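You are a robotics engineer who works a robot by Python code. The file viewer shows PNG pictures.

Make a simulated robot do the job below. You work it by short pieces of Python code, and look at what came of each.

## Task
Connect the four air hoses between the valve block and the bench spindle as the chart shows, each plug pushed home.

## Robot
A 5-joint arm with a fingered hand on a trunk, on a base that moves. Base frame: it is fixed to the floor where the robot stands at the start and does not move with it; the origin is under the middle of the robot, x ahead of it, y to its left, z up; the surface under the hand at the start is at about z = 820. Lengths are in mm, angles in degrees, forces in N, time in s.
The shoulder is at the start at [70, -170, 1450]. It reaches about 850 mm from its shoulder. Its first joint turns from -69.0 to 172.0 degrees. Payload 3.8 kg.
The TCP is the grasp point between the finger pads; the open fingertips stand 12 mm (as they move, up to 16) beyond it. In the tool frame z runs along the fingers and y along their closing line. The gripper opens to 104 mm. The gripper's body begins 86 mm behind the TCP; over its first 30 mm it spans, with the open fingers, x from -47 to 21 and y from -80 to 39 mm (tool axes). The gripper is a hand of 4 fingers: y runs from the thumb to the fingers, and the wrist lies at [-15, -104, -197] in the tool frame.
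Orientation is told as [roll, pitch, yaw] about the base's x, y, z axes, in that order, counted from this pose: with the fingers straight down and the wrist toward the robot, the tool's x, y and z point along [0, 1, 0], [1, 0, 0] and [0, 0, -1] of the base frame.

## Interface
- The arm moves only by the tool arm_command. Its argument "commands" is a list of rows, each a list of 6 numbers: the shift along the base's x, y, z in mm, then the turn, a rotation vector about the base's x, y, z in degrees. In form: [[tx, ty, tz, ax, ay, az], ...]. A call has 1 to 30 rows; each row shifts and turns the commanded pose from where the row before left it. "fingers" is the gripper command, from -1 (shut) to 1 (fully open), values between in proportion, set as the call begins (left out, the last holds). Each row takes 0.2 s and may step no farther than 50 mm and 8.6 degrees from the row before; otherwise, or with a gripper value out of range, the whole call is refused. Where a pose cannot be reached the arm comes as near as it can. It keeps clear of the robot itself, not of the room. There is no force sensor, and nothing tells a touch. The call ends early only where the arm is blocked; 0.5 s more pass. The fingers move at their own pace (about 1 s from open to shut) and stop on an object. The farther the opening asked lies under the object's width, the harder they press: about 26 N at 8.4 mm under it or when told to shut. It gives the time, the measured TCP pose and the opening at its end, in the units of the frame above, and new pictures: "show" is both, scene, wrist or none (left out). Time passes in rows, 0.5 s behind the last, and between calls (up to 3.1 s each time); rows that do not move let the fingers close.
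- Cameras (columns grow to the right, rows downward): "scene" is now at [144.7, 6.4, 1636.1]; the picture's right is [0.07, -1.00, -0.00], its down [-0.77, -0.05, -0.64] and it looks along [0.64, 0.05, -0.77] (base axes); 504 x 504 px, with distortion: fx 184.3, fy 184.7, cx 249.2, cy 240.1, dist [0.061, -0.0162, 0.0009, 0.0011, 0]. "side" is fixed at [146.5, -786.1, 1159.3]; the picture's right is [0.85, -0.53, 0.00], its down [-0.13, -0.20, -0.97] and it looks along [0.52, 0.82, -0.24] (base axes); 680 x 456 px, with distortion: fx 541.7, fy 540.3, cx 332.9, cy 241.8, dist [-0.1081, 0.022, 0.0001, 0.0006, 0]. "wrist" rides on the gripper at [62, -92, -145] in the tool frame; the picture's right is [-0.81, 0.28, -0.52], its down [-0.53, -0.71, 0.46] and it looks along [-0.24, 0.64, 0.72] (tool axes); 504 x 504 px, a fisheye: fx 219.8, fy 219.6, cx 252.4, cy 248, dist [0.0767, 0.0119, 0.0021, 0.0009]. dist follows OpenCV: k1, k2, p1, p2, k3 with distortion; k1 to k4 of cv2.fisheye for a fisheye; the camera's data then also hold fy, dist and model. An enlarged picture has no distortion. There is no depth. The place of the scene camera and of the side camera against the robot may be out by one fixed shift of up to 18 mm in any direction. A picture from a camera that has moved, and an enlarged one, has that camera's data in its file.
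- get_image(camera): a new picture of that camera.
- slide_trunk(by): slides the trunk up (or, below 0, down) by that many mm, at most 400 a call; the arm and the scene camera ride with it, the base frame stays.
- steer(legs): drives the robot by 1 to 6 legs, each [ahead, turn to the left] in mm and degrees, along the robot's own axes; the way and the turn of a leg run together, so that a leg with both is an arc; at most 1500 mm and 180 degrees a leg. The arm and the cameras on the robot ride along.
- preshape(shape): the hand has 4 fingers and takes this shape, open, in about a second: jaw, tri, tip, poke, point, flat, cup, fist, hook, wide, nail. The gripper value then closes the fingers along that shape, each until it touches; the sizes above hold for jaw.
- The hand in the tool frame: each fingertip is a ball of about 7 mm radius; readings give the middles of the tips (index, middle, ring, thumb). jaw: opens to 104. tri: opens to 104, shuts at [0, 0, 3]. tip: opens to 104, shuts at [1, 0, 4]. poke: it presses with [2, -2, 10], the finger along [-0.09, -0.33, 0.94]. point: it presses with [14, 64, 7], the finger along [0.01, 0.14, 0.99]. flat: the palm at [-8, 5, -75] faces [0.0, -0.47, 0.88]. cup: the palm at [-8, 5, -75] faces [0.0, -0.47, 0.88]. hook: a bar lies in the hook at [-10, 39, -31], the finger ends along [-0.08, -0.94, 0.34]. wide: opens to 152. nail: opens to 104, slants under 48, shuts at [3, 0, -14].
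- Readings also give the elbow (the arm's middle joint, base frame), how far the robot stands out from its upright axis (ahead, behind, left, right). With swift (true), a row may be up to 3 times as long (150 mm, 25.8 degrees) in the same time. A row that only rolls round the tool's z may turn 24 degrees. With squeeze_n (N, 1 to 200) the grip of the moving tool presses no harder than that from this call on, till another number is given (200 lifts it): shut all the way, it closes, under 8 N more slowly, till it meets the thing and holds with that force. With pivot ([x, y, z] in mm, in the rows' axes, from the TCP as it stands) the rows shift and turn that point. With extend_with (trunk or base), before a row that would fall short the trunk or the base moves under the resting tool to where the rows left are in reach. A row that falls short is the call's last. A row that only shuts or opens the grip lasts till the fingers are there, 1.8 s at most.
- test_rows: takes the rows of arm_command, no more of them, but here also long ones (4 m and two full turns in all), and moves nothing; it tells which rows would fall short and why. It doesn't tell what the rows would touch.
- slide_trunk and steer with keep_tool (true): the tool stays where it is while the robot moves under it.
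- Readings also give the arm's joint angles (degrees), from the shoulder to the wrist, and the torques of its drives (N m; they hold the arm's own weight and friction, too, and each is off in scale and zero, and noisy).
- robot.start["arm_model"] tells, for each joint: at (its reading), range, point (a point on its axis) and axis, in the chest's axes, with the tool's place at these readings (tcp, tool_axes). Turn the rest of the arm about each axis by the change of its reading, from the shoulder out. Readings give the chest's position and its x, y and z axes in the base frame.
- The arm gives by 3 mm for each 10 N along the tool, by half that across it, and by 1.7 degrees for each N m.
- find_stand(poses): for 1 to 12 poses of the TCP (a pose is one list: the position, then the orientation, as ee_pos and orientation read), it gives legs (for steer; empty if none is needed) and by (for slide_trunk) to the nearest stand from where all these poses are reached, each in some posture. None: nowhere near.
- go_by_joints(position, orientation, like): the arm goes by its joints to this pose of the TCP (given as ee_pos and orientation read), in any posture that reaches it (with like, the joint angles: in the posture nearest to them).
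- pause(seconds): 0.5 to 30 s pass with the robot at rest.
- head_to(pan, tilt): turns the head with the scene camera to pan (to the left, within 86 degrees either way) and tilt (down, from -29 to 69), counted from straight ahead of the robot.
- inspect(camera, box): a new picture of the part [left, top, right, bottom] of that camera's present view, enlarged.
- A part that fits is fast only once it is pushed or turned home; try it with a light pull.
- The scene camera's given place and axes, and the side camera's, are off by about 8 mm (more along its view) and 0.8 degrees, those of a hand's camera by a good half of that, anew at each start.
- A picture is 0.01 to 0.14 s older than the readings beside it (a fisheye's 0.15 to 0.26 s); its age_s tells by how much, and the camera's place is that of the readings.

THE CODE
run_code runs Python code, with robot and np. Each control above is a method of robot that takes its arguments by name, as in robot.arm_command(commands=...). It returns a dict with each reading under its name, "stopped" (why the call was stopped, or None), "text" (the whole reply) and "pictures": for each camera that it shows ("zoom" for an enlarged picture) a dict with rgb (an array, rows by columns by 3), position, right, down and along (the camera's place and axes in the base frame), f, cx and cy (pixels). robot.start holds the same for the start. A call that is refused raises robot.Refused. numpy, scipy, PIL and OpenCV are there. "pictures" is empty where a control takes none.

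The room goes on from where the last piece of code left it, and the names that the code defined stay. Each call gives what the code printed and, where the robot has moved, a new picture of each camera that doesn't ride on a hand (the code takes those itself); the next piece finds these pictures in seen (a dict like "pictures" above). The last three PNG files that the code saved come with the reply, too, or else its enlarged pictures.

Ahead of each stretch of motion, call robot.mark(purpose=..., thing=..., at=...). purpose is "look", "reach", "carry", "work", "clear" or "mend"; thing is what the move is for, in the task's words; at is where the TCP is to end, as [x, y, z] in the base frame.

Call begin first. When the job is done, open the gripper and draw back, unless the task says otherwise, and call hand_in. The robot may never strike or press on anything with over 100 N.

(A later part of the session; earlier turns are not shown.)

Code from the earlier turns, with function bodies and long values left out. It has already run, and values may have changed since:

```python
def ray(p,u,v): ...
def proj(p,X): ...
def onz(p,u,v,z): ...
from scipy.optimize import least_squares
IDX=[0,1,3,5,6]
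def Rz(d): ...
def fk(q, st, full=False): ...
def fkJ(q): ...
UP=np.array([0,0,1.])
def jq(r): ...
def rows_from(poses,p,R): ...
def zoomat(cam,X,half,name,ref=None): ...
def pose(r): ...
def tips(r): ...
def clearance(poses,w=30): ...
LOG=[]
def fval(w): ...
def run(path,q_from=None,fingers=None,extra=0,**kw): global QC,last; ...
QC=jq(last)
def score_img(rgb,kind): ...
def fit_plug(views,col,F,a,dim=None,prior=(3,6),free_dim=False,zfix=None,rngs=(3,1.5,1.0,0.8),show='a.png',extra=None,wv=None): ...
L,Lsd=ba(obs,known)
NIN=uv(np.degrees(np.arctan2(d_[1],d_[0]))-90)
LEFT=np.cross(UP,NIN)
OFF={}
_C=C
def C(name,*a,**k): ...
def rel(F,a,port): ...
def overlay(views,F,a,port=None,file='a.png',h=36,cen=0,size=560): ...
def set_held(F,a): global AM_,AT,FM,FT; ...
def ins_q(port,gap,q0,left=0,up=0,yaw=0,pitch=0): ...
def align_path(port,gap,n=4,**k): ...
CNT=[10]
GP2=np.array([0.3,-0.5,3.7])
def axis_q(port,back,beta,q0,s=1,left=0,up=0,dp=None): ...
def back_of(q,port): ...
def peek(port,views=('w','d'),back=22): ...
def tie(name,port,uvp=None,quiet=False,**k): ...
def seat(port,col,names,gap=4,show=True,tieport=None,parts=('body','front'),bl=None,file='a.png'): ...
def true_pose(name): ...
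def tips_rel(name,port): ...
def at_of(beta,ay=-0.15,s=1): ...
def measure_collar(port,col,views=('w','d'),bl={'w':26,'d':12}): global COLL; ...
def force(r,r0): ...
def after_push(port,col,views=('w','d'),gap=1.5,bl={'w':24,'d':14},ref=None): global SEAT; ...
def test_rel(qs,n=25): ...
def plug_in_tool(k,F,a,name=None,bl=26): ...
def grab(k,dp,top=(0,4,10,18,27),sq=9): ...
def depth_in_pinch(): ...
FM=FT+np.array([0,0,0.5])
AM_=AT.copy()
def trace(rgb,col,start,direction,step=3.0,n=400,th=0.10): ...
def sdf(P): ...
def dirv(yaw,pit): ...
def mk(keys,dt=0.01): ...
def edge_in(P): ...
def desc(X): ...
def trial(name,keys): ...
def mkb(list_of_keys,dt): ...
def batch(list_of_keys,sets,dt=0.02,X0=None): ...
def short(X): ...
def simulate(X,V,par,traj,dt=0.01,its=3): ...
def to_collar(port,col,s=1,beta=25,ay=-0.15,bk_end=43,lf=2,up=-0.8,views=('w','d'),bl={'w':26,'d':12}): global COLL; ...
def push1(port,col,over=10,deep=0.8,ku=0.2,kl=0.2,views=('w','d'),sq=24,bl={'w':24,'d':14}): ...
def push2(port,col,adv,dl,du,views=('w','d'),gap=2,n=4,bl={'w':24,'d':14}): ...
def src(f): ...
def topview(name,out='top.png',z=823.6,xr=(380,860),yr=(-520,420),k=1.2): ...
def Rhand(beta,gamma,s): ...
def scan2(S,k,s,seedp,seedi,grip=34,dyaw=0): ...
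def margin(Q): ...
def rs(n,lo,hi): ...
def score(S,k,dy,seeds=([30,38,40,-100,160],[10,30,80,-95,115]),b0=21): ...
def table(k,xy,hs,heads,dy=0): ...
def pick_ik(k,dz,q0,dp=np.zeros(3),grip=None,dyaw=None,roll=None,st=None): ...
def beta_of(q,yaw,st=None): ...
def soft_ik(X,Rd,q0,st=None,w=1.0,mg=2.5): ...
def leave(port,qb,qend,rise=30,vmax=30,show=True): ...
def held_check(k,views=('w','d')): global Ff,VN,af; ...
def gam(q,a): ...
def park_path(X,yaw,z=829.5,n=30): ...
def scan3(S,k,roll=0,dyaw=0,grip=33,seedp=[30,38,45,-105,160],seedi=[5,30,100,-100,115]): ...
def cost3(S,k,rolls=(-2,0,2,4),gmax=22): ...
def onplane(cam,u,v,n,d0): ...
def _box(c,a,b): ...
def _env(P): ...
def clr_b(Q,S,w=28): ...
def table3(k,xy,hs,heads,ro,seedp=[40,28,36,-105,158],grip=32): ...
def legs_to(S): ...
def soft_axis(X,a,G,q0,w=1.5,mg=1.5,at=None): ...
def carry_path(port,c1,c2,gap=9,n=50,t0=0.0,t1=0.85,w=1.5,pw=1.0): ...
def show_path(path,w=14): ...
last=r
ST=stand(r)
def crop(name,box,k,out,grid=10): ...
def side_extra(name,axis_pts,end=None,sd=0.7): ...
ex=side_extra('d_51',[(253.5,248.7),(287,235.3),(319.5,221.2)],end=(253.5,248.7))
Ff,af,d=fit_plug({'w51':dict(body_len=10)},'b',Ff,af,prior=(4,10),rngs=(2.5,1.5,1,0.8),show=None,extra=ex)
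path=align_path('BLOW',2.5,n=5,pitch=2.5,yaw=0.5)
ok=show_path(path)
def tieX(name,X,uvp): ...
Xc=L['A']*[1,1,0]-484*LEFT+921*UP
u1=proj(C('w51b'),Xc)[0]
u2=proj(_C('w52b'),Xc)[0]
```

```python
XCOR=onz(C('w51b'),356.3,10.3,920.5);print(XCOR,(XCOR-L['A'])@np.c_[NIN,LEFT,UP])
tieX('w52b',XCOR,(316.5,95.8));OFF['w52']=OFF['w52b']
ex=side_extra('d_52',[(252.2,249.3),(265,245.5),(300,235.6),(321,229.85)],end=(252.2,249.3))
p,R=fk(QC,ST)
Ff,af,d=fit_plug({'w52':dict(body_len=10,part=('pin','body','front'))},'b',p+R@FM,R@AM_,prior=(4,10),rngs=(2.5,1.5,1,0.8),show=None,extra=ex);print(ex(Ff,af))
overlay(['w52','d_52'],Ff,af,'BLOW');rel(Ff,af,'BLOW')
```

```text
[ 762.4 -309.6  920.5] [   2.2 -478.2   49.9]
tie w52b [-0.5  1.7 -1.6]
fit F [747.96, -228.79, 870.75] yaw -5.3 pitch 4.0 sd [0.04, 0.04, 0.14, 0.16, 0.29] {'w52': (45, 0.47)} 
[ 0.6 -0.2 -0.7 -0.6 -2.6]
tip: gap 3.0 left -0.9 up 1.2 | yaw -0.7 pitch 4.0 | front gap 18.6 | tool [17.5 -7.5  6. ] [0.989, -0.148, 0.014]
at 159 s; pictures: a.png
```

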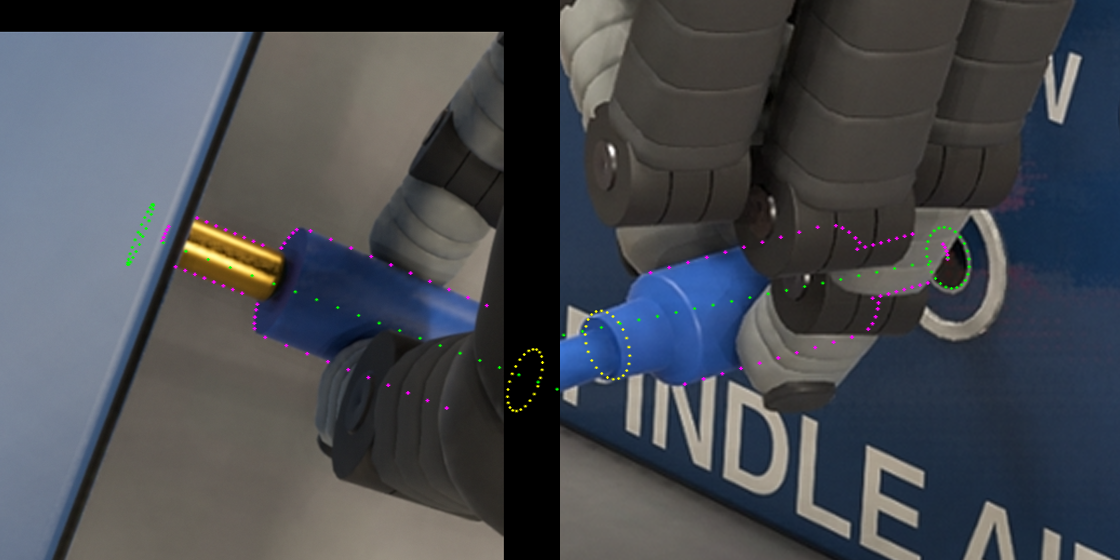

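```python
set_held(Ff,af);path=[];q=QC
for g in (2.2,1.0,-0.5,-3,-6,-9,-12,-13.5):
    q=ins_q('BLOW',g,q,pitch=3,up=-0.2+0.3*max(0,-g-3));path.append(q)
ps=[fk(q,ST) for q in path];print(clearance(ps,11),path[-1]);t=robot.test_rows(commands=rows_from(ps,*fk(QC,ST)))['text'].split('\n')[0];print(t)
if t.startswith('every'):
    robot.mark(purpose='work',thing='push blue plug into port BLOW',at=ps[-1][0].round(0).tolist())
    r=run(path)
    zoomat('wrist',[L['BLOW']-14*NIN],46,'w53');zoomat('side',[L['BLOW']-22*NIN],56,'d_53');tie('d_53','COOL');OFF['w53']=OFF['w52']
    p,R=fk(QC,ST);overlay(['w53','d_53'],L['BLOW']-6*NIN,NIN,'BLOW')
```

```text
{'spin': (6.4, 7, 5), 'table': (38.3, 3, 1), 'body': (50.4, 7, 6)} [  13.6   22.7   93.4 -109.4   97.6]
every row is in reach
t 160.8 stopped None ee [744.7, -234.8, 877.5] [1.5, 14.8, -102.6] w 8.6 meas-cmd [-0.5 -0.9  2.4] [-0.11, 0.33, 0.09] dq [ 0.1  0.2  0.3 -0.4 -0.2] chest [283.1, 124.3, 1332.8]
  tips [1.0, 6.9, 4.5] [-0.4, -13.9, 2.2] torq [11.7  6.   3.5  1.1  0.2]
{"joints allow a turn about the tool's z of": [10.0, 0.0]}
w53 5.11 times;  1123.2 [[260.3, 235.9]]
d_53 5.93 times;  3210.8 [[335.3, 224.3]]
tie d_53 COOL score 171 shift [ 0.  -0.2 -0.2]
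at 161 s; pictures: scene, side, w53.png, d_53.png, a.png
```

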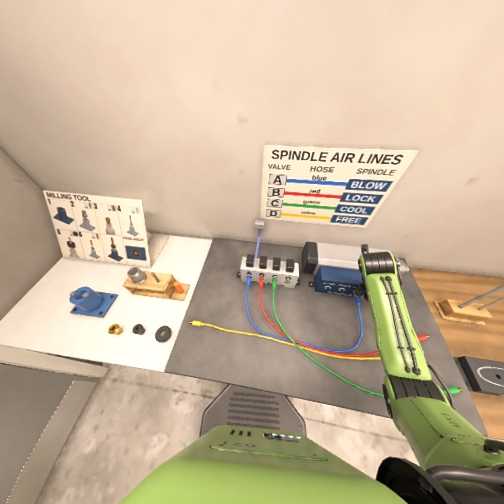

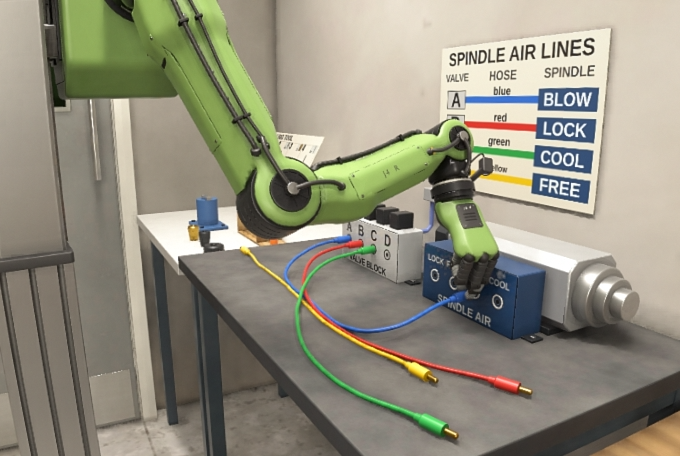

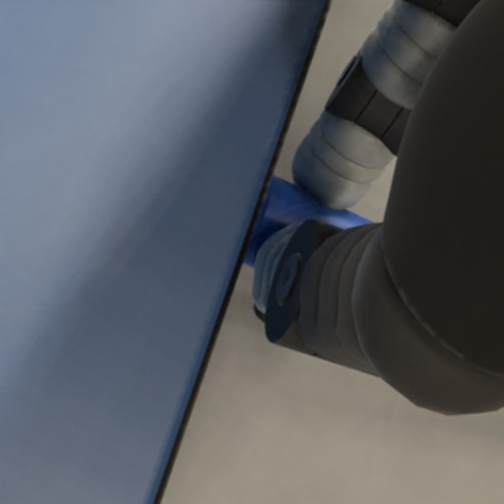

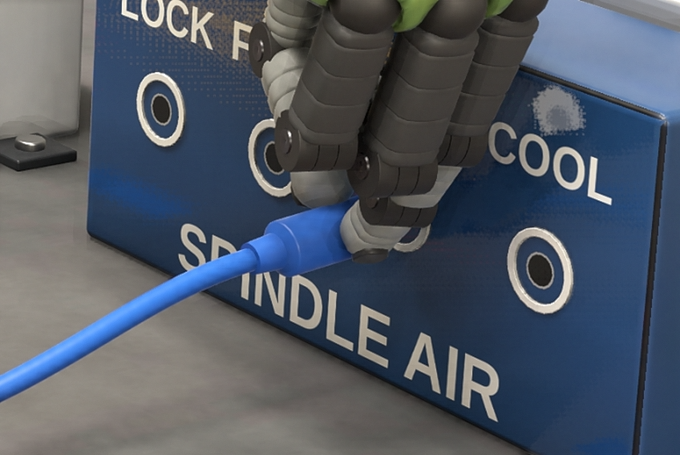

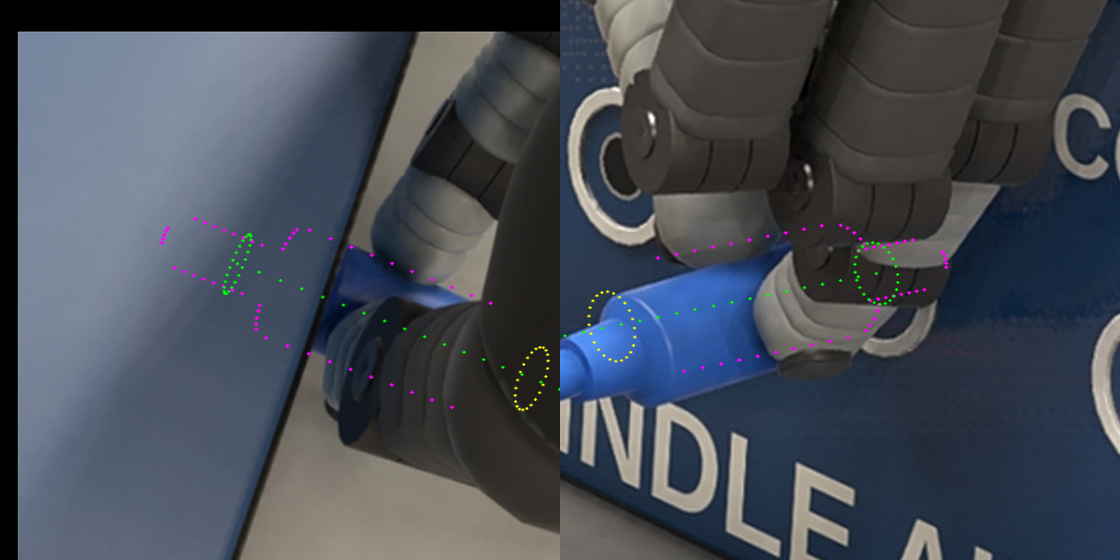

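```python
crop('d_53',(225,180,445,290),5,'a.png')
zoomat('scene',[L['BLOW']-25*NIN],42,'s_53')
print(((tips(last)[[0,3]]-L['BLOW'])@np.c_[-NIN,LEFT,UP]))
for g in (6,10,13,15.65): print(g,proj(C('d_53'),[L['BLOW']-(g+37.5)*NIN,L['BLOW']-(g+37.5)*NIN-4*UP]).round(1).tolist())
print(proj(C('d_53'),L['BLOW']))
```

```text
s_53 6.14 times;  1131.9 [[253.7, 265.0]]
[[ 21.1 -12.6   0.8]
 [ 19.8   7.    8.3]]
6 [[269.3, 236.5], [268.5, 251.4]]
10 [[257.0, 239.0], [256.2, 253.9]]
13 [[247.7, 240.9], [246.9, 255.8]]
15.65 [[239.5, 242.5], [238.6, 257.4]]
[[400.1 210.3]]
at 161 s; pictures: a.png, s_53.png
```

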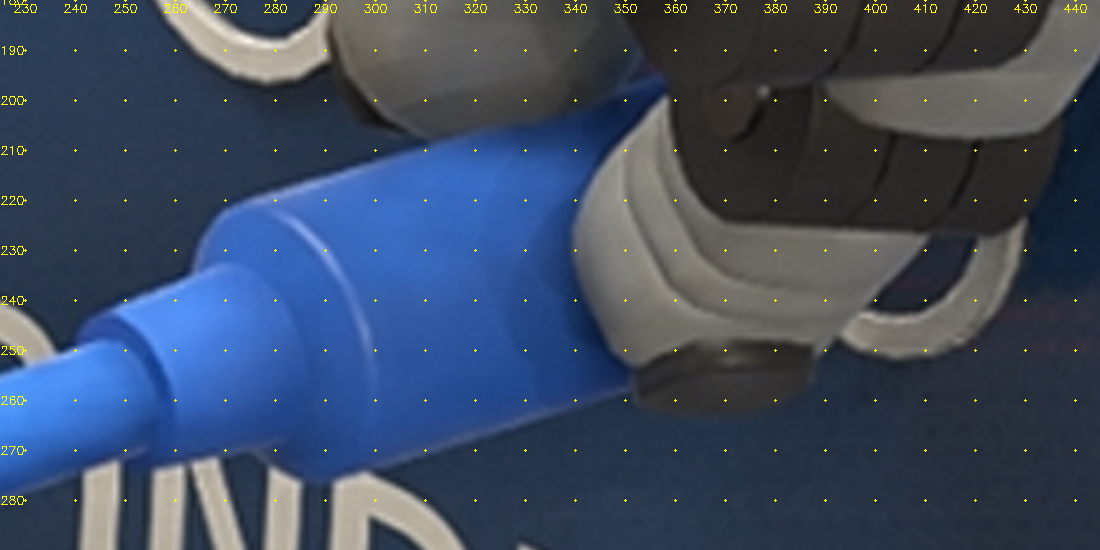

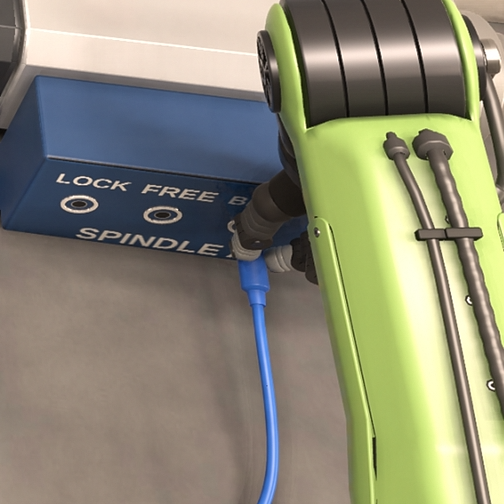

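```python
tie('s_53','FREE',search=8);o1=OFF['s_53'].copy();tie('s_53','LOCK',search=8);print(o1,OFF['s_53']);OFF['s_53']=o1
crop('s_53',(215,205,305,325),7,'a.png');crop('w53',(220,150,400,300),5,'b.png')
print(proj(C('s_53'),[L['BLOW'],L['BLOW']-49*NIN-4*UP,L['BLOW']-49*NIN-4*UP+LEFT]))
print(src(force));print(force(last,LOG[-2][1]))
```

```text
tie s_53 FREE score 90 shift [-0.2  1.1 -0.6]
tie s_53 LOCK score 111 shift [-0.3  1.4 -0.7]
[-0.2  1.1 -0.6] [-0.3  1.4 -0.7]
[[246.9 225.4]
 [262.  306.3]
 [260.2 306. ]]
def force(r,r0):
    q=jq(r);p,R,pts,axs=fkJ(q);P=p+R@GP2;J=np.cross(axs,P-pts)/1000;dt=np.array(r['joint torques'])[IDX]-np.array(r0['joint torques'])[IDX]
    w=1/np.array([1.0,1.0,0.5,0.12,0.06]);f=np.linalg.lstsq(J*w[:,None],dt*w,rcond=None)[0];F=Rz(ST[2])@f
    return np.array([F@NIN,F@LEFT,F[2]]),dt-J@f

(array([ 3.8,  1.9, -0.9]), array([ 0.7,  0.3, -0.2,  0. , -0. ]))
at 161 s; pictures: a.png, b.png
```

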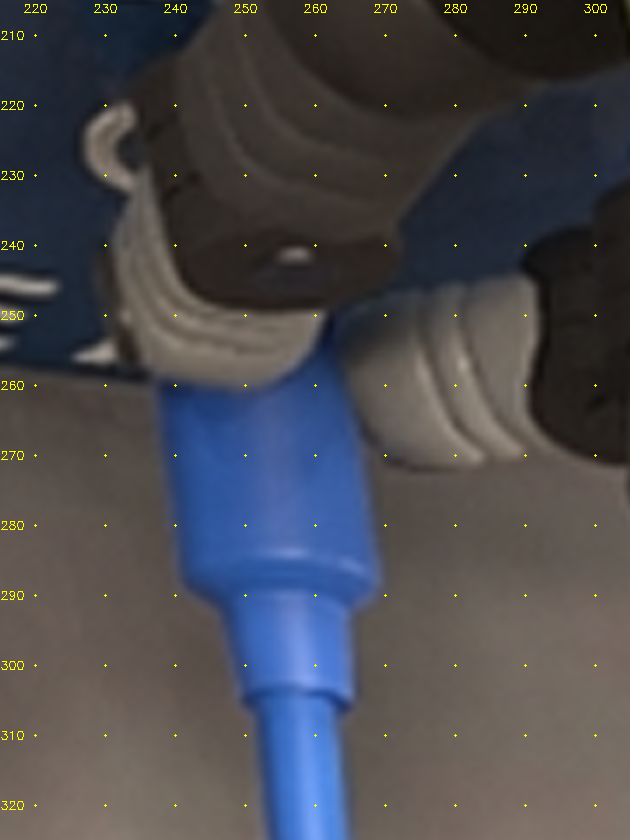

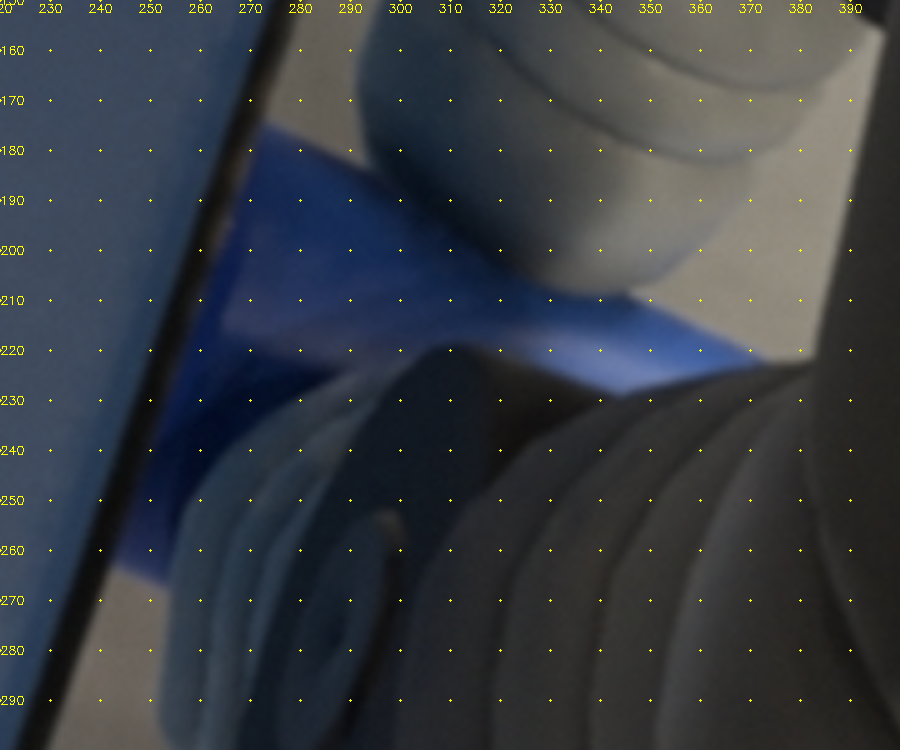

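```python
def man_fit(F,a,exs):
    b1=np.cross(a,UP);b1/=np.linalg.norm(b1);b2=np.cross(a,b1)
    def un(x): v=a+np.radians(x[3])*b1+np.radians(x[4])*b2;return F+x[:3],v/np.linalg.norm(v)
    s=least_squares(lambda x:np.concatenate([e(*un(x)) for e in exs]+[x/30]),np.zeros(5));print(s.fun[:-5].round(1));return un(s.x)
def side_extra(name,axis_pts,end=None,sd=0.7,lend=38.3):
    cam=C(name);P=np.array(axis_pts,float)
    def f(F,a):
        u=proj(cam,[F-lend*a,F]);t=u[1]-u[0];t/=np.linalg.norm(t);n=np.array([-t[1],t[0]]);r=list((P-u[0])@n/sd*2)
        if end is not None: r.append((np.array(end)-u[0])@t/(sd))
        return np.array(r)
    return f
Ff,af=man_fit(L['BLOW']-12*NIN,NIN,[side_extra('d_53',[(250,258.3),(300,243.7),(350,228.3)],end=(250,258.3)),side_extra('s_53',[(257.7,305.3),(254.7,285),(251.4,262)],end=(257.7,305.3))])
rel(Ff,af,'BLOW');overlay(['w53','d_53','s_53'],Ff,af,'BLOW',size=480)
c=Ff-(20.5-(-(Ff-L['BLOW'])@NIN))*af;print('axis at the pinch',(c-L['BLOW'])@np.c_[-NIN,LEFT,UP])
```

```text
[-0.4  0.7 -0.4 -0.1  0.1 -0.1  0.   0.2]
tip: gap -5.6 left -0.1 up -0.4 | yaw -1.7 pitch 5.6 | front gap 10.0 | tool [10.  -6.3 11. ] [0.991, -0.13, -0.04]
axis at the pinch [20.4  0.7 -2.9]
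at 161 s; pictures: a.png
```

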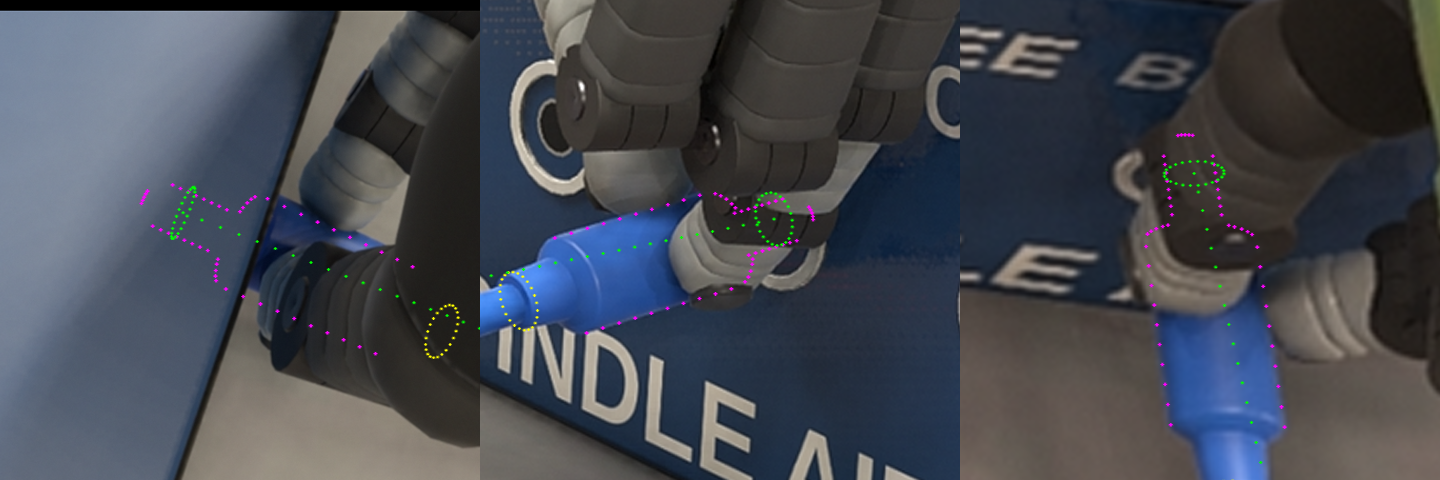

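```python
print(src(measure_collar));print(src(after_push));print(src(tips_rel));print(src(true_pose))
b0=back_of(QC,'BLOW');print(b0);a1=at_of(25,-0.15,1);a0=fk(QC,ST)[1].T@NIN;path=[];q=QC
for bk,t,sl,su in ((b0[0]+1,0,0.15,0),(b0[0]+3,0.03,0.5,0.1),(b0[0]+8,0.18,0.9,0.35),(b0[0]+15,0.5,1,0.65),(b0[0]+23,0.82,1,0.9),(47.5,1,1,1)):
    at=a0+(a1-a0)*t;at/=np.linalg.norm(at);q=axis_q('BLOW',bk,at,q,left=b0[1]+(0.3-b0[1])*sl,up=b0[2]+(-4.8-b0[2])*su);path.append(q)
ps=[fk(q,ST) for q in path];print(clearance(ps,22),path[-1]);t=robot.test_rows(commands=rows_from(ps,*fk(QC,ST)))['text'].split('\n')[0];print(t)
if t.startswith('every'):
    robot.mark(purpose='work',thing='push blue plug home in port BLOW, by its collar',at=ps[-1][0].round(0).tolist())
    r=run(path,fingers=fval(22));COLL=dict(at=a1,r0=r)
    zoomat('wrist',[L['BLOW']-22*NIN],50,'w54');zoomat('side',[L['BLOW']-28*NIN],56,'d_54');zoomat('scene',[L['BLOW']-25*NIN],42,'s_54')
    tie('d_54','COOL');tie('w54','BLOW');overlay(['w54','d_54','s_54'],Ff,af,'BLOW',size=480,cen=-12)
```

```text
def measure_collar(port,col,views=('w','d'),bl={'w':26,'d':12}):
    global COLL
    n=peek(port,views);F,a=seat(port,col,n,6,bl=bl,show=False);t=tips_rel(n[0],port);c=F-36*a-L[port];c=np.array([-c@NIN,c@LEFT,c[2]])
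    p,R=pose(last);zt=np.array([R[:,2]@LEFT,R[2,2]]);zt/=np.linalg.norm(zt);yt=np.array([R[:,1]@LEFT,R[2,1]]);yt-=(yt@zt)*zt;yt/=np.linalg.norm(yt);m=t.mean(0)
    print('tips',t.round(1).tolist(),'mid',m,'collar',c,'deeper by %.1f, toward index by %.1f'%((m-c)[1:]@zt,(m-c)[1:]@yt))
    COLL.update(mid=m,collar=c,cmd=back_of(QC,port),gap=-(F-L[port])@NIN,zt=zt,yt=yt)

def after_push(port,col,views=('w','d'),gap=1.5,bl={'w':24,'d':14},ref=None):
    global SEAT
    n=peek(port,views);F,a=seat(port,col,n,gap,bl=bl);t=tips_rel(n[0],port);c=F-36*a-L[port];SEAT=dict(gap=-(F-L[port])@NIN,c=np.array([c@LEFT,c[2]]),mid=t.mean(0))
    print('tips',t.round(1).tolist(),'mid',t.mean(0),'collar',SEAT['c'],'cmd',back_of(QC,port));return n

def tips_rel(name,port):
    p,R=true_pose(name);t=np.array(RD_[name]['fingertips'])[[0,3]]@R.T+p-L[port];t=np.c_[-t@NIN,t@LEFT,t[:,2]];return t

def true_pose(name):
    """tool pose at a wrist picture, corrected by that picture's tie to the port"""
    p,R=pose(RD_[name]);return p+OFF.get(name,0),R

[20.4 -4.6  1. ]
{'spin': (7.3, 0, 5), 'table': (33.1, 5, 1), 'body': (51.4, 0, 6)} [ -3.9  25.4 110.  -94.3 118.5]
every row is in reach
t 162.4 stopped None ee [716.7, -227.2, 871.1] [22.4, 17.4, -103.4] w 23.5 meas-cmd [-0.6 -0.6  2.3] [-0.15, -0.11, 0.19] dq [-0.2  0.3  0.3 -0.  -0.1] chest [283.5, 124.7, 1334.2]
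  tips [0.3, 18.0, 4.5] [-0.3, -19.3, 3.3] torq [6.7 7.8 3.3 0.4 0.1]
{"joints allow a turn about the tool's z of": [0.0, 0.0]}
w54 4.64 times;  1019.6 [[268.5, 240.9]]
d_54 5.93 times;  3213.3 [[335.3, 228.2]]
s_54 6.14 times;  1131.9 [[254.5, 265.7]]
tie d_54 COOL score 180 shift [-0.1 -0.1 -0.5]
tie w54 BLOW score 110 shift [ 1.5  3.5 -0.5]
at 162 s; pictures: scene, side, d_54.png, s_54.png, a.png
```

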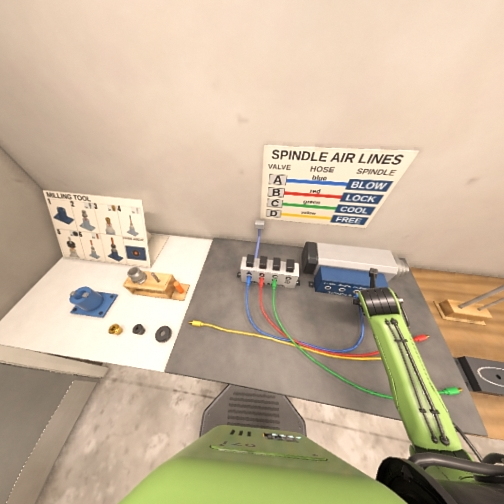

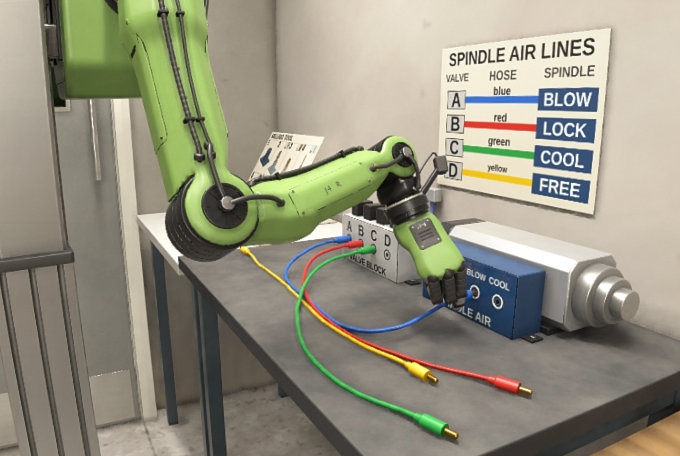

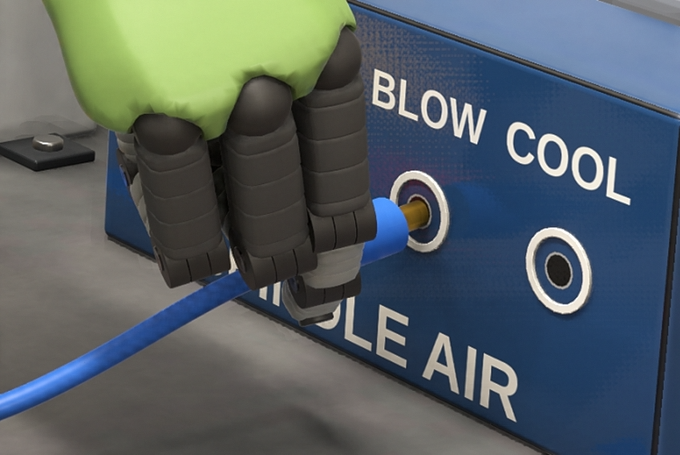

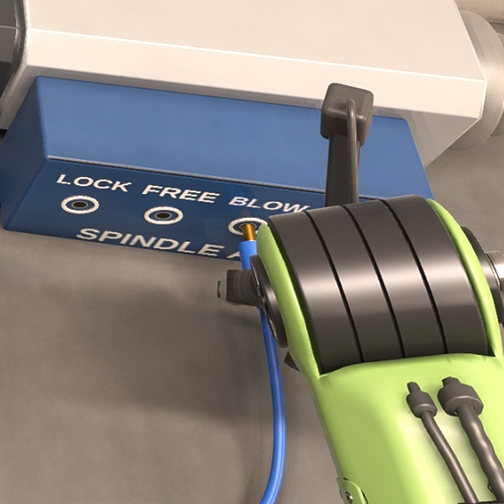

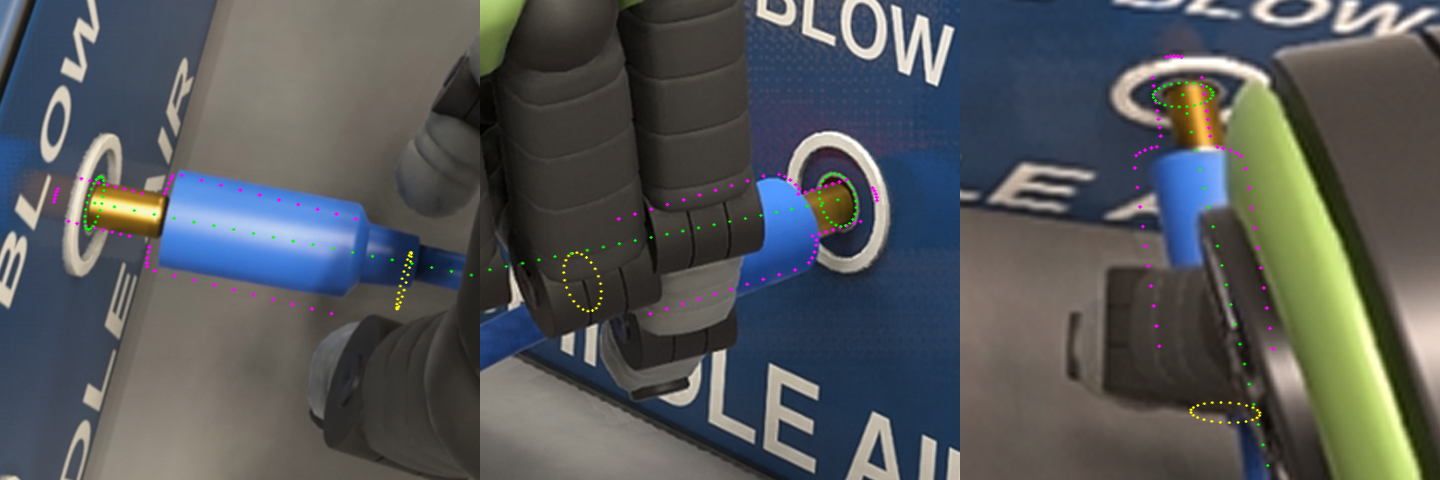

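```python
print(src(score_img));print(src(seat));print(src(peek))
tie('s_54','FREE',search=8)
crop('d_54',(340,170,460,280),7,'b.png')
a=NIN+np.radians(10)*UP+np.radians(2)*LEFT;a/=np.linalg.norm(a)
Ff,af,d=fit_plug({'w54':dict(body_len=26,part=('body','front'))},'b',L['BLOW']+2*NIN-13.5*a,a,prior=(4,10),rngs=(2.5,1.5,1,0.8),show=None,extra=lambda F,a:((F+13.5*a-L['BLOW'])@np.c_[LEFT,UP])/0.3)
rel(Ff,af,'BLOW');overlay(['w54','d_54','s_54'],Ff,af,'BLOW',size=480,cen=-12);print(tips_rel('w54','BLOW'))
```

```text
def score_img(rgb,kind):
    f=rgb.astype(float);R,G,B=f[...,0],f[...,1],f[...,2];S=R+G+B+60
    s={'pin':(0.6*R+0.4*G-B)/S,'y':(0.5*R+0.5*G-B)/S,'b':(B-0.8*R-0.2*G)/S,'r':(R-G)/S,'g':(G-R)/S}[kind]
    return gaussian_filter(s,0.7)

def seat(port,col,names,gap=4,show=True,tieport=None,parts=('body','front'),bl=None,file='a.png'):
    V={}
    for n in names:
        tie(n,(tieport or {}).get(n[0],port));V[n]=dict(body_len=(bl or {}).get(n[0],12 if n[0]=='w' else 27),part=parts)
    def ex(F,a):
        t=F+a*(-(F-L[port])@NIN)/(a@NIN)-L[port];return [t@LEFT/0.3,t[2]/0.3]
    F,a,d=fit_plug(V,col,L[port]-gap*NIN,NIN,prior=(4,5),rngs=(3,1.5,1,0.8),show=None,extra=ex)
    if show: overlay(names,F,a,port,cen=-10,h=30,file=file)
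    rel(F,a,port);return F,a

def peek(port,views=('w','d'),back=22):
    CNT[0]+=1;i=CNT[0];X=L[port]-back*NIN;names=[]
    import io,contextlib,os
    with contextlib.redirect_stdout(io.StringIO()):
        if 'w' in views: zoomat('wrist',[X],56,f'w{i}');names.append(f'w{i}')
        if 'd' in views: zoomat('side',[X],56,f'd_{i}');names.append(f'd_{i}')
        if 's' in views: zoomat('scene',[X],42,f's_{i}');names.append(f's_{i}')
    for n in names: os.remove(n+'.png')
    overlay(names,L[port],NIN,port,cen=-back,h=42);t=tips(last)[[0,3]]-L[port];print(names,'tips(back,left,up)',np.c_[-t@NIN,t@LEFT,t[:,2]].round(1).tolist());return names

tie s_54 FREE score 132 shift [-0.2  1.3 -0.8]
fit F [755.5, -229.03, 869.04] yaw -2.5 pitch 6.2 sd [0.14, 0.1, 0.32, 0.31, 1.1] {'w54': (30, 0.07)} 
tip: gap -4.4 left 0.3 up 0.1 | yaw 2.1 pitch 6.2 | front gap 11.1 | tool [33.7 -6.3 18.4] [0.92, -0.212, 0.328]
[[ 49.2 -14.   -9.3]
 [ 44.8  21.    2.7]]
at 162 s; pictures: b.png, a.png
```

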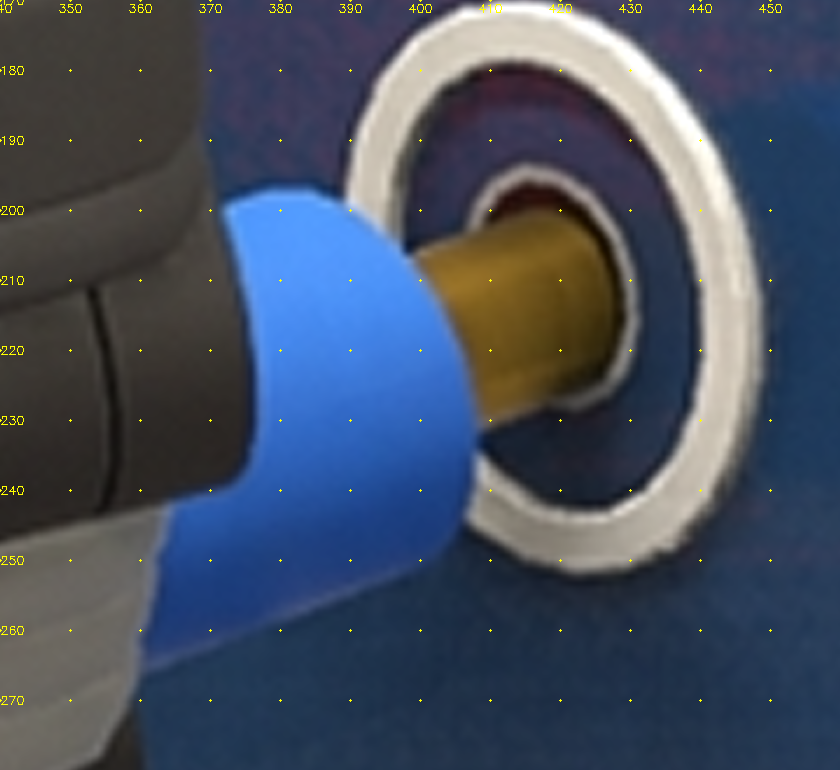

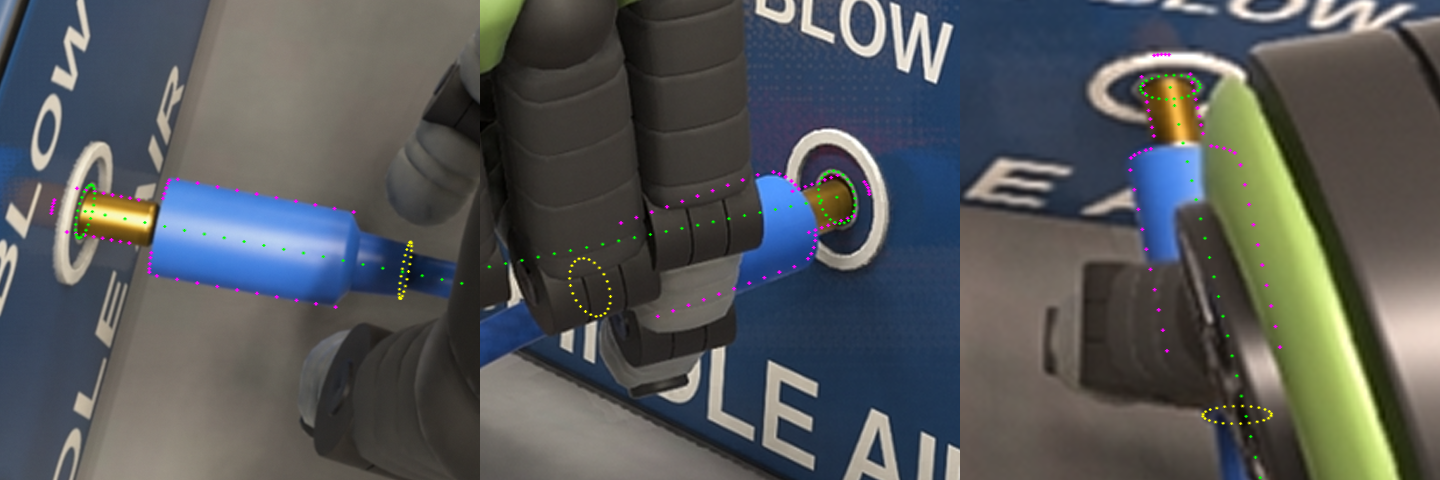

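```python
def sil_extra(name,pts,sd=0.6):
    """pts: (u,v,signed radius); + is below the axis in the picture for a plug pointing right"""
    cam=C(name);P=np.array(pts,float)
    def f(F,a):
        ts=np.linspace(-45,20,14);X=F+ts[:,None]*a;u=proj(cam,X);t=u[-1]-u[0];t/=np.linalg.norm(t);n=np.array([-t[1],t[0]])
        sc=np.interp((P[:,:2]-u[0])@t,(u-u[0])@t,cam['f']/((X-cam['position'])@cam['along']))
        v=X[7]-cam['position'];k=np.linalg.norm(proj(cam,[X[7],X[7]+np.cross(a,v)/np.linalg.norm(np.cross(a,v))])@n@[1,-1])/(cam['f']/(v@cam['along']))
        return ((P[:,:2]-u[0])@n-P[:,2]*sc*k)/sd*2
    return f
e1=sil_extra('d_54',[(361,265.3,7.3),(380,258.3,7.3),(400,251,7.3),(374,198.8,-7.3),(400,206,-3.3),(411,201.3,-3.3),(409,231.7,3.3),(419,228,3.3)])
Ff,af,d=fit_plug({'w54':dict(body_len=26,part=('body','front'))},'b',Ff,af,prior=(4,10),rngs=(1.5,1,0.8),show=None,extra=e1);print(e1(Ff,af))
rel(Ff,af,'BLOW');overlay(['w54','d_54','s_54'],Ff,af,'BLOW',size=480,cen=-12)
t=tips_rel('w54','BLOW');c=(Ff-36*af-L['BLOW'])@np.c_[-NIN,LEFT,UP];print(t,t.mean(0),c,back_of(QC,'BLOW'))
print(proj(C('d_54'),t@np.array([-NIN,LEFT,UP])+L['BLOW']))
```

```text
fit F [755.67, -229.21, 868.3] yaw -2.4 pitch 6.5 sd [0.04, 0.05, 0.04, 0.17, 0.23] {'w54': (30, 0.11)} 
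[ 0.   0.3  0.8 -1.6 -1.7 -3.9  3.1  3.1]
tip: gap -4.6 left 0.1 up -0.5 | yaw 2.2 pitch 6.5 | front gap 10.9 | tool [33.7 -5.9 19.1] [0.921, -0.215, 0.324]
[[ 49.2 -14.   -9.3]
 [ 44.8  21.    2.7]] [47.   3.5 -3.3] [46.7 -1.8 -6.4] [47.5  0.3 -4.8]
[[304.8 291.2]
 [231.3 202.3]]
at 162 s; pictures: a.png
```

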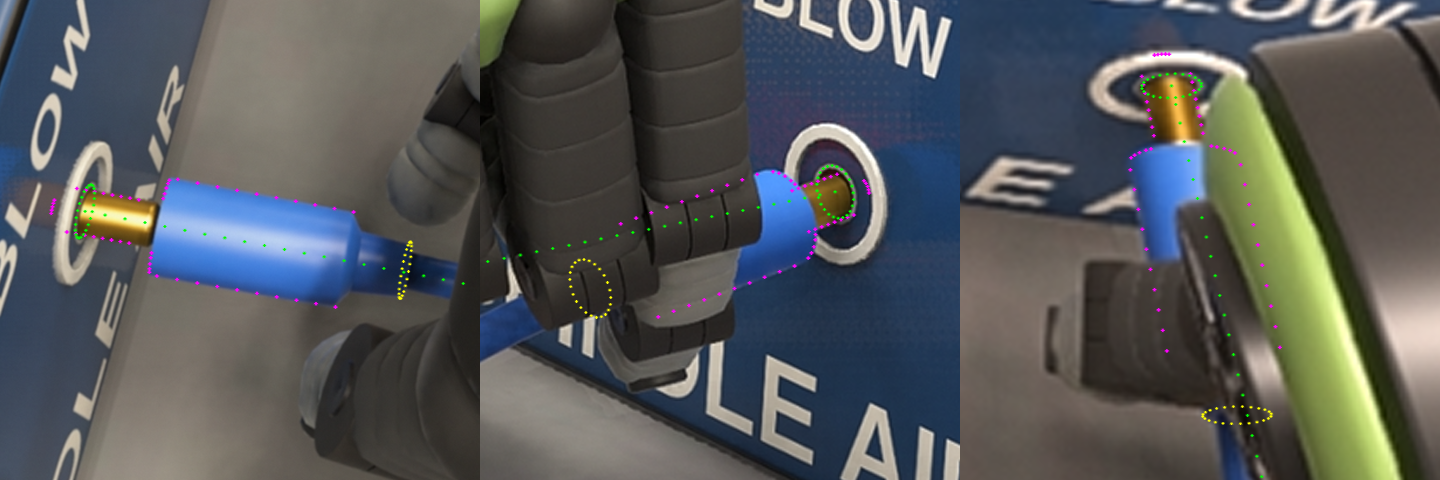

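```python
COLL.update(db=0.5);path=[];q=QC
for bk,lf,up in ((47.5,-3.5,-7.3),(47.3,-5.3,-8.8),(47.3,-5.3,-8.8)):
    q=axis_q('BLOW',bk,COLL['at'],q,left=lf,up=up);path.append(q)
path1=path[:2];path=[q,q,q]
for bk,lf,up in ((47.2,-4.3,-5.0),(46.5,-3.3,-1.6),(44,-3.0,-0.8),(41,-2.8,-0.6),(38,-2.4,-0.3),(35.5,-2.0,0.1)):
    q=axis_q('BLOW',bk,COLL['at'],q,left=lf,up=up);path.append(q)
r=run(path1);COLL['r0']=r
r=run(path,fingers=-1,squeeze_n=22)
def look3(port,back=22,tp=None):
    CNT[0]+=1;i=CNT[0];import io,contextlib,os
    with contextlib.redirect_stdout(io.StringIO()):
        zoomat('wrist',[L[port]-back*NIN],50,f'w{i}');zoomat('side',[L[port]-back*NIN],56,f'd_{i}')
    for n in (f'w{i}',f'd_{i}'): os.remove(n+'.png')
    tie(f'd_{i}',tp or port);tie(f'w{i}',port);return [f'w{i}',f'd_{i}']
CNT[0]=54
n=look3('BLOW',tp='COOL')
Ff,af,d=fit_plug({n[0]:dict(body_len=24,part=('body','front')),n[1]:dict(body_len=8,part=('body','front'))},'b',L['BLOW']-5*NIN,NIN,prior=(4,6),rngs=(3,1.5,1,0.8),show=None,extra=lambda F,a:((F+a*(-(F-L['BLOW'])@NIN)-L['BLOW'])@np.c_[LEFT,UP])/0.3)
rel(Ff,af,'BLOW');overlay(n,Ff,af,'BLOW',cen=-12);t=tips_rel(n[0],'BLOW');c=(Ff-36*af-L['BLOW'])@np.c_[-NIN,LEFT,UP];print(t,t.mean(0),c,back_of(QC,'BLOW'),force(last,COLL['r0'])[0])
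```

```text
t 163.3 stopped None ee [717.1, -232.0, 866.2] [22.4, 16.9, -103.5] w 23.5 meas-cmd [0.  0.1 1.4] [-0.2, -0.02, 0.09] dq [-0.1  0.3  0.4 -0.2 -0.1] chest [283.8, 124.7, 1334.2]
  tips [0.3, 18.0, 4.5] [-0.3, -19.3, 3.3] torq [6.8 7.9 3.1 0.5 0.1]
{"joints allow a turn about the tool's z of": [0.0, 0.0]}
t 166.3 stopped None ee [724.6, -230.5, 875.5] [22.0, 17.2, -103.7] w 1.1 meas-cmd [-4.5 -0.7  1.8] [-0.1, 0.3, 0.01] dq [-0.4  0.2  0.6 -0.6  0.1] chest [282.4, 123.5, 1333.7]
  tips [1.1, 8.4, 3.6] [-3.7, -8.4, 2.6] torq [10.9  8.5  5.6  2.5  0.4]
{"joints allow a turn about the tool's z of": [0.0, 0.0]}
tie d_55 COOL score 180 shift [-0.  -0.1 -0.3]
tie w55 BLOW score 90 shift [ 0.7  2.3 -0.4]
fit F [760.0, -229.5, 870.71] yaw -2.0 pitch -2.4 sd [0.05, 0.05, 0.07, 0.24, 0.59] {'w55': (30, 0.22), 'd_55': (18, 0.21)} 
tip: gap -9.0 left 0.3 up -0.5 | yaw 2.6 pitch -2.4 | front gap 6.6 | tool [28.9 -7.5 19.6] [0.87, -0.181, 0.459]
[[40.  -9.3 -0.8]
 [42.2  7.5  3.4]] [41.1 -0.9  1.3] [42.5 -2.   1.6] [35.5 -2.   0.1] [8.  1.7 3. ]
at 166 s; pictures: scene, side, a.png
```

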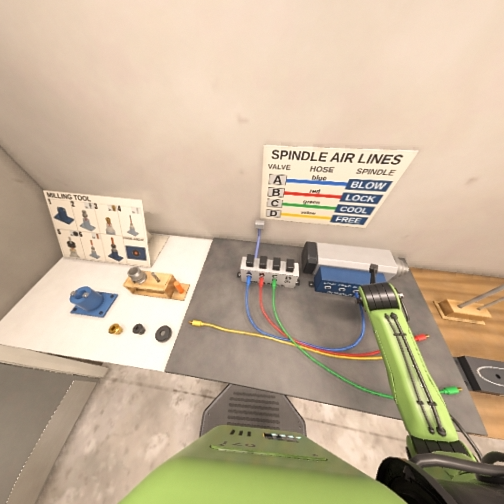

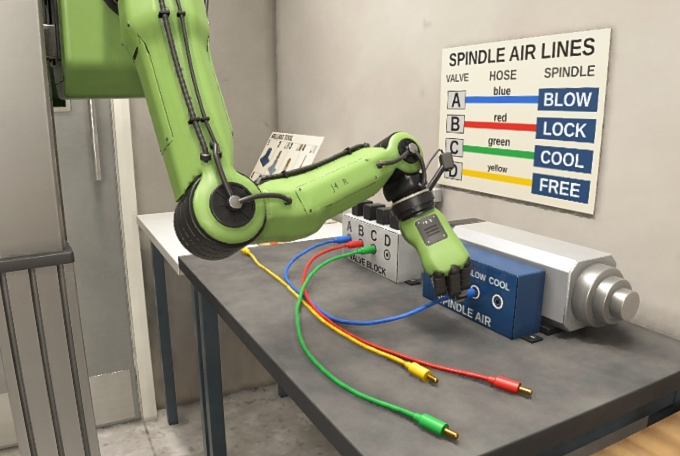

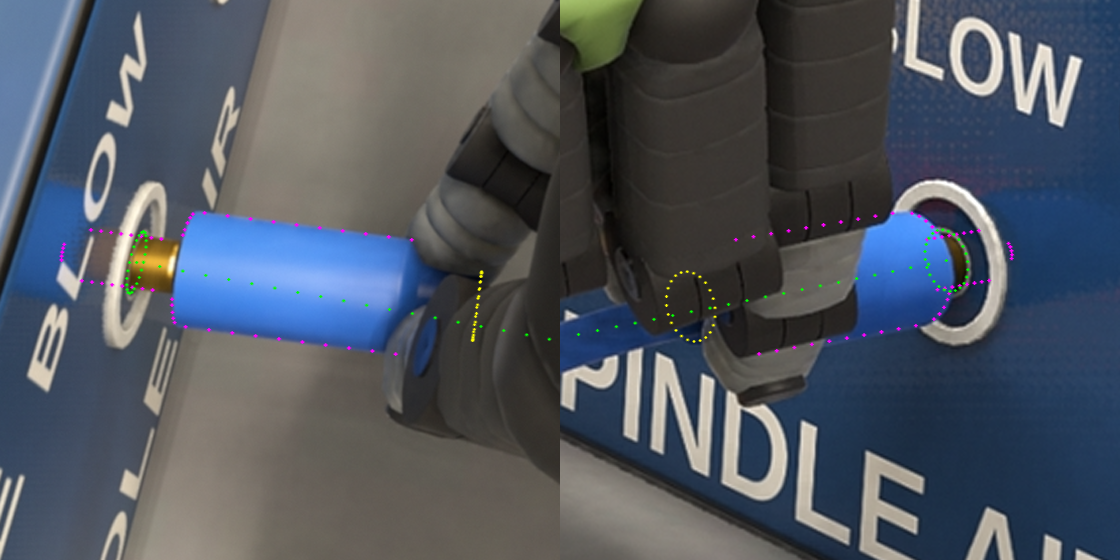

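```python
def yield_(q,st,F):
    p,R,pts,axs=fkJ(q);P=p+R@GP2;J=np.cross(axs,P-pts)/1000;B=Rz(st[2]);tau=J@(B.T@F)
    c=np.radians([0.06,0.045,0.03,0.17,0.1]);d=-B@(J.T@(c*tau))*1000-0.19*F*[1,1,0];return tau,np.array([d@NIN,d@LEFT,d[2]])
print(yield_(np.array([8.8,36.1,85.1,-103.2,142.5]),[115.9,223.3,38.4,1330.6],24*NIN))
print(yield_(QC,ST,24*NIN))
# what the readings showed on the left at 26 N, relative to the unloaded pose
for q,r in LOG[-24:]:
    pm,Rm=pose(r);print(r['time_s'],q.round(0),np.array(r['joint torques'])[IDX],(jq(r)-q).round(1),r['chest position'],r['fingertips'][0],r['fingertips'][3])
```

```text
(array([8. , 7.3, 1.9, 4.3, 0.7]), array([-11.5,  -2.3,  -5.3]))
(array([11.1,  1. ,  3.5,  5. ,  0.7]), array([-13.3,  -1.1,  -6.2]))
97.9 [  3.  21.  88. -75. 124.] [7.8 7.7 3.8 0.6 0.1] [ 0.1  0.1 -0.5  0.5  0.2] [116.3, 222.4, 1450.5] [1.4, 6.5, 4.4] [0.4, -6.1, 3.1]
100.1 [-22.  47. 112. -94. 141.] [ 3.  11.   2.4 -0.   0.2] [ 0.1  0.1 -0.2  0.3 -0.2] [116.1, 222.4, 1450.5] [-0.1, 21.0, 4.5] [0.6, -22.0, 3.2]
105.8 [-12.  39.  98. -94. 126.] [ 1.6  5.1 -0.3  0.5 -0.1] [ 0.1  0.2  0.5 -0.1 -0.3] [114.5, 223.9, 1331.5] [-0.1, 21.0, 4.5] [0.9, -19.3, 2.0]
108.2 [-17.  43. 106. -94. 134.] [ 3.7 11.6  2.2  0.1  0.2] [-0.3  0.  -0.   0.4  0. ] [115.9, 223.7, 1330.6] [1.5, 12.8, 5.1] [-0.4, -14.6, 3.1]
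109.8 [ -12.   47.  109. -106.  132.] [ 4.9 12.8  2.3 -0.   0.2] [-0.   0.1 -0.1  0.3 -0. ] [116.2, 223.7, 1330.6] [0.9, 11.4, 4.6] [-0.4, -14.6, 3.1]
116.2 [  12.   36.   83. -110.  125.] [ 8.8 11.1  3.  -0.   0.2] [-0.   0.  -0.2  0.4 -0.3] [116.1, 223.6, 1330.6] [1.0, 12.0, 5.4] [1.6, -14.3, 3.9]
118.4 [  16.   36.   76. -108.  122.] [12.3 13.   3.6  1.1  0.4] [-0.2 -0.  -0.1  0.3 -0. ] [115.1, 223.5, 1331.3] [1.0, 12.0, 5.4] [0.2, -12.8, 3.3]
119.9 [   4.   36.   90. -105.  145.] [ 7.8 10.5  2.9 -0.   0.2] [-0.1  0.1 -0.3  0.5 -0.2] [116.0, 224.2, 1331.3] [-0.2, 17.8, 3.7] [0.2, -19.4, 2.9]
121.9 [   6.   36.   88. -104.  144.] [13.6 14.6  4.2  2.6  0.4] [-0.4 -0.2  0.1 -0.1  0. ] [113.9, 223.9, 1330.0] [1.4, 9.2, 5.4] [-3.6, -7.9, 2.2]
123.2 [   9.   36.   85. -103.  142.] [19.6 19.5  6.2  5.3  0.8] [-0.7 -0.4  0.1 -0.9  0. ] [111.1, 224.2, 1331.4] [1.1, 10.8, 5.1] [-5.1, -6.5, 1.3]
124.6 [   5.   36.   89. -105.  145.] [ 4.6  8.5  1.8 -1.1 -0.1] [ 0.2  0.1 -0.5  0.8  0. ] [116.3, 224.2, 1331.9] [2.5, 7.9, 5.3] [-2.0, -8.7, 2.6]
126.7 [   3.   41.   87. -112.  164.] [ 7.6 12.2  2.  -0.2  0.1] [ 0.  -0.  -0.4  0.5 -0.2] [116.0, 224.0, 1331.4] [-0.2, 22.2, 4.3] [-0.1, -22.0, 3.3]
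130.9 [  18.   36.   57. -106.  159.] [8.3 9.8 0.7 0.3 0. ] [ 0.5  0.2 -0.6  0.3 -0.2] [114.3, 225.2, 1331.3] [-0.2, 22.2, 4.3] [1.9, -20.3, 3.3]
134.4 [  16.   36.   61. -109.  160.] [ 9.9 12.7  2.  -0.2  0.1] [ 0.3  0.  -0.6  0.3 -0.3] [115.6, 224.7, 1331.7] [0.7, 10.9, 3.9] [0.4, -14.1, 2.4]
136.9 [ 29.  37.  41. -86. 142.] [10.9 11.5  2.5  0.1  0.1] [ 0.2  0.1 -0.1  0.1 -0.3] [115.6, 223.8, 1330.3] [0.7, 10.9, 3.9] [0.6, -14.5, 3.4]
139.7 [  56.   33.   18. -112.  154.] [15.   7.8  2.7 -0.3  0.1] [ 0.   0.1 -0.1  0.3 -0.2] [116.0, 223.5, 1330.3] [0.0, 20.3, 4.2] [0.1, -22.0, 2.8]
147.2 [  42.   29.   35. -107.  158.] [11.1  5.2  1.7  0.8  0. ] [-0.3  0.2  0.6 -0.3 -0.3] [282.2, 126.2, 1298.3] [0.0, 20.3, 4.2] [0.1, -22.0, 2.8]
151.1 [  40.   30.   42. -112.  159.] [13.7  8.5  3.2 -0.3  0.2] [ 0.3  0.  -1.2  0.7 -0.1] [283.1, 124.2, 1298.2] [0.5, 7.5, 3.9] [-0.1, -18.1, 4.0]
157.1 [   5.   25.  104. -105.  101.] [8.  8.  3.4 0.4 0.2] [-0.1  0.2  0.4 -0.3 -0.1] [283.8, 125.7, 1333.4] [1.3, 8.1, 4.6] [-1.3, -17.3, 2.8]
158.5 [  10.   23.   98. -110.  100.] [9.5 6.9 3.2 0.2 0.1] [ 0.1  0.1  0.2 -0.3 -0.1] [283.5, 125.6, 1333.4] [1.3, 8.1, 4.6] [-0.3, -16.5, 2.3]
160.8 [  14.   23.   93. -109.   98.] [11.7  6.   3.5  1.1  0.2] [ 0.1  0.2  0.3 -0.4 -0.2] [283.1, 124.3, 1332.8] [1.0, 6.9, 4.5] [-0.4, -13.9, 2.2]
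162.4 [ -4.  25. 110. -94. 119.] [6.7 7.8 3.3 0.4 0.1] [-0.2  0.3  0.3 -0.  -0.1] [283.5, 124.7, 1334.2] [0.3, 18.0, 4.5] [-0.3, -19.3, 3.3]
163.3 [ -4.  26. 109. -93. 119.] [6.8 7.9 3.1 0.5 0.1] [-0.1  0.3  0.4 -0.2 -0.1] [283.8, 124.7, 1334.2] [0.3, 18.0, 4.5] [-0.3, -19.3, 3.3]
166.3 [ -2.  25. 108. -95. 118.] [10.9  8.5  5.6  2.5  0.4] [-0.4  0.2  0.6 -0.6  0.1] [282.4, 123.5, 1333.7] [1.1, 8.4, 3.6] [-3.7, -8.4, 2.6]
at 166 s; pictures: none, as the robot has not moved
```

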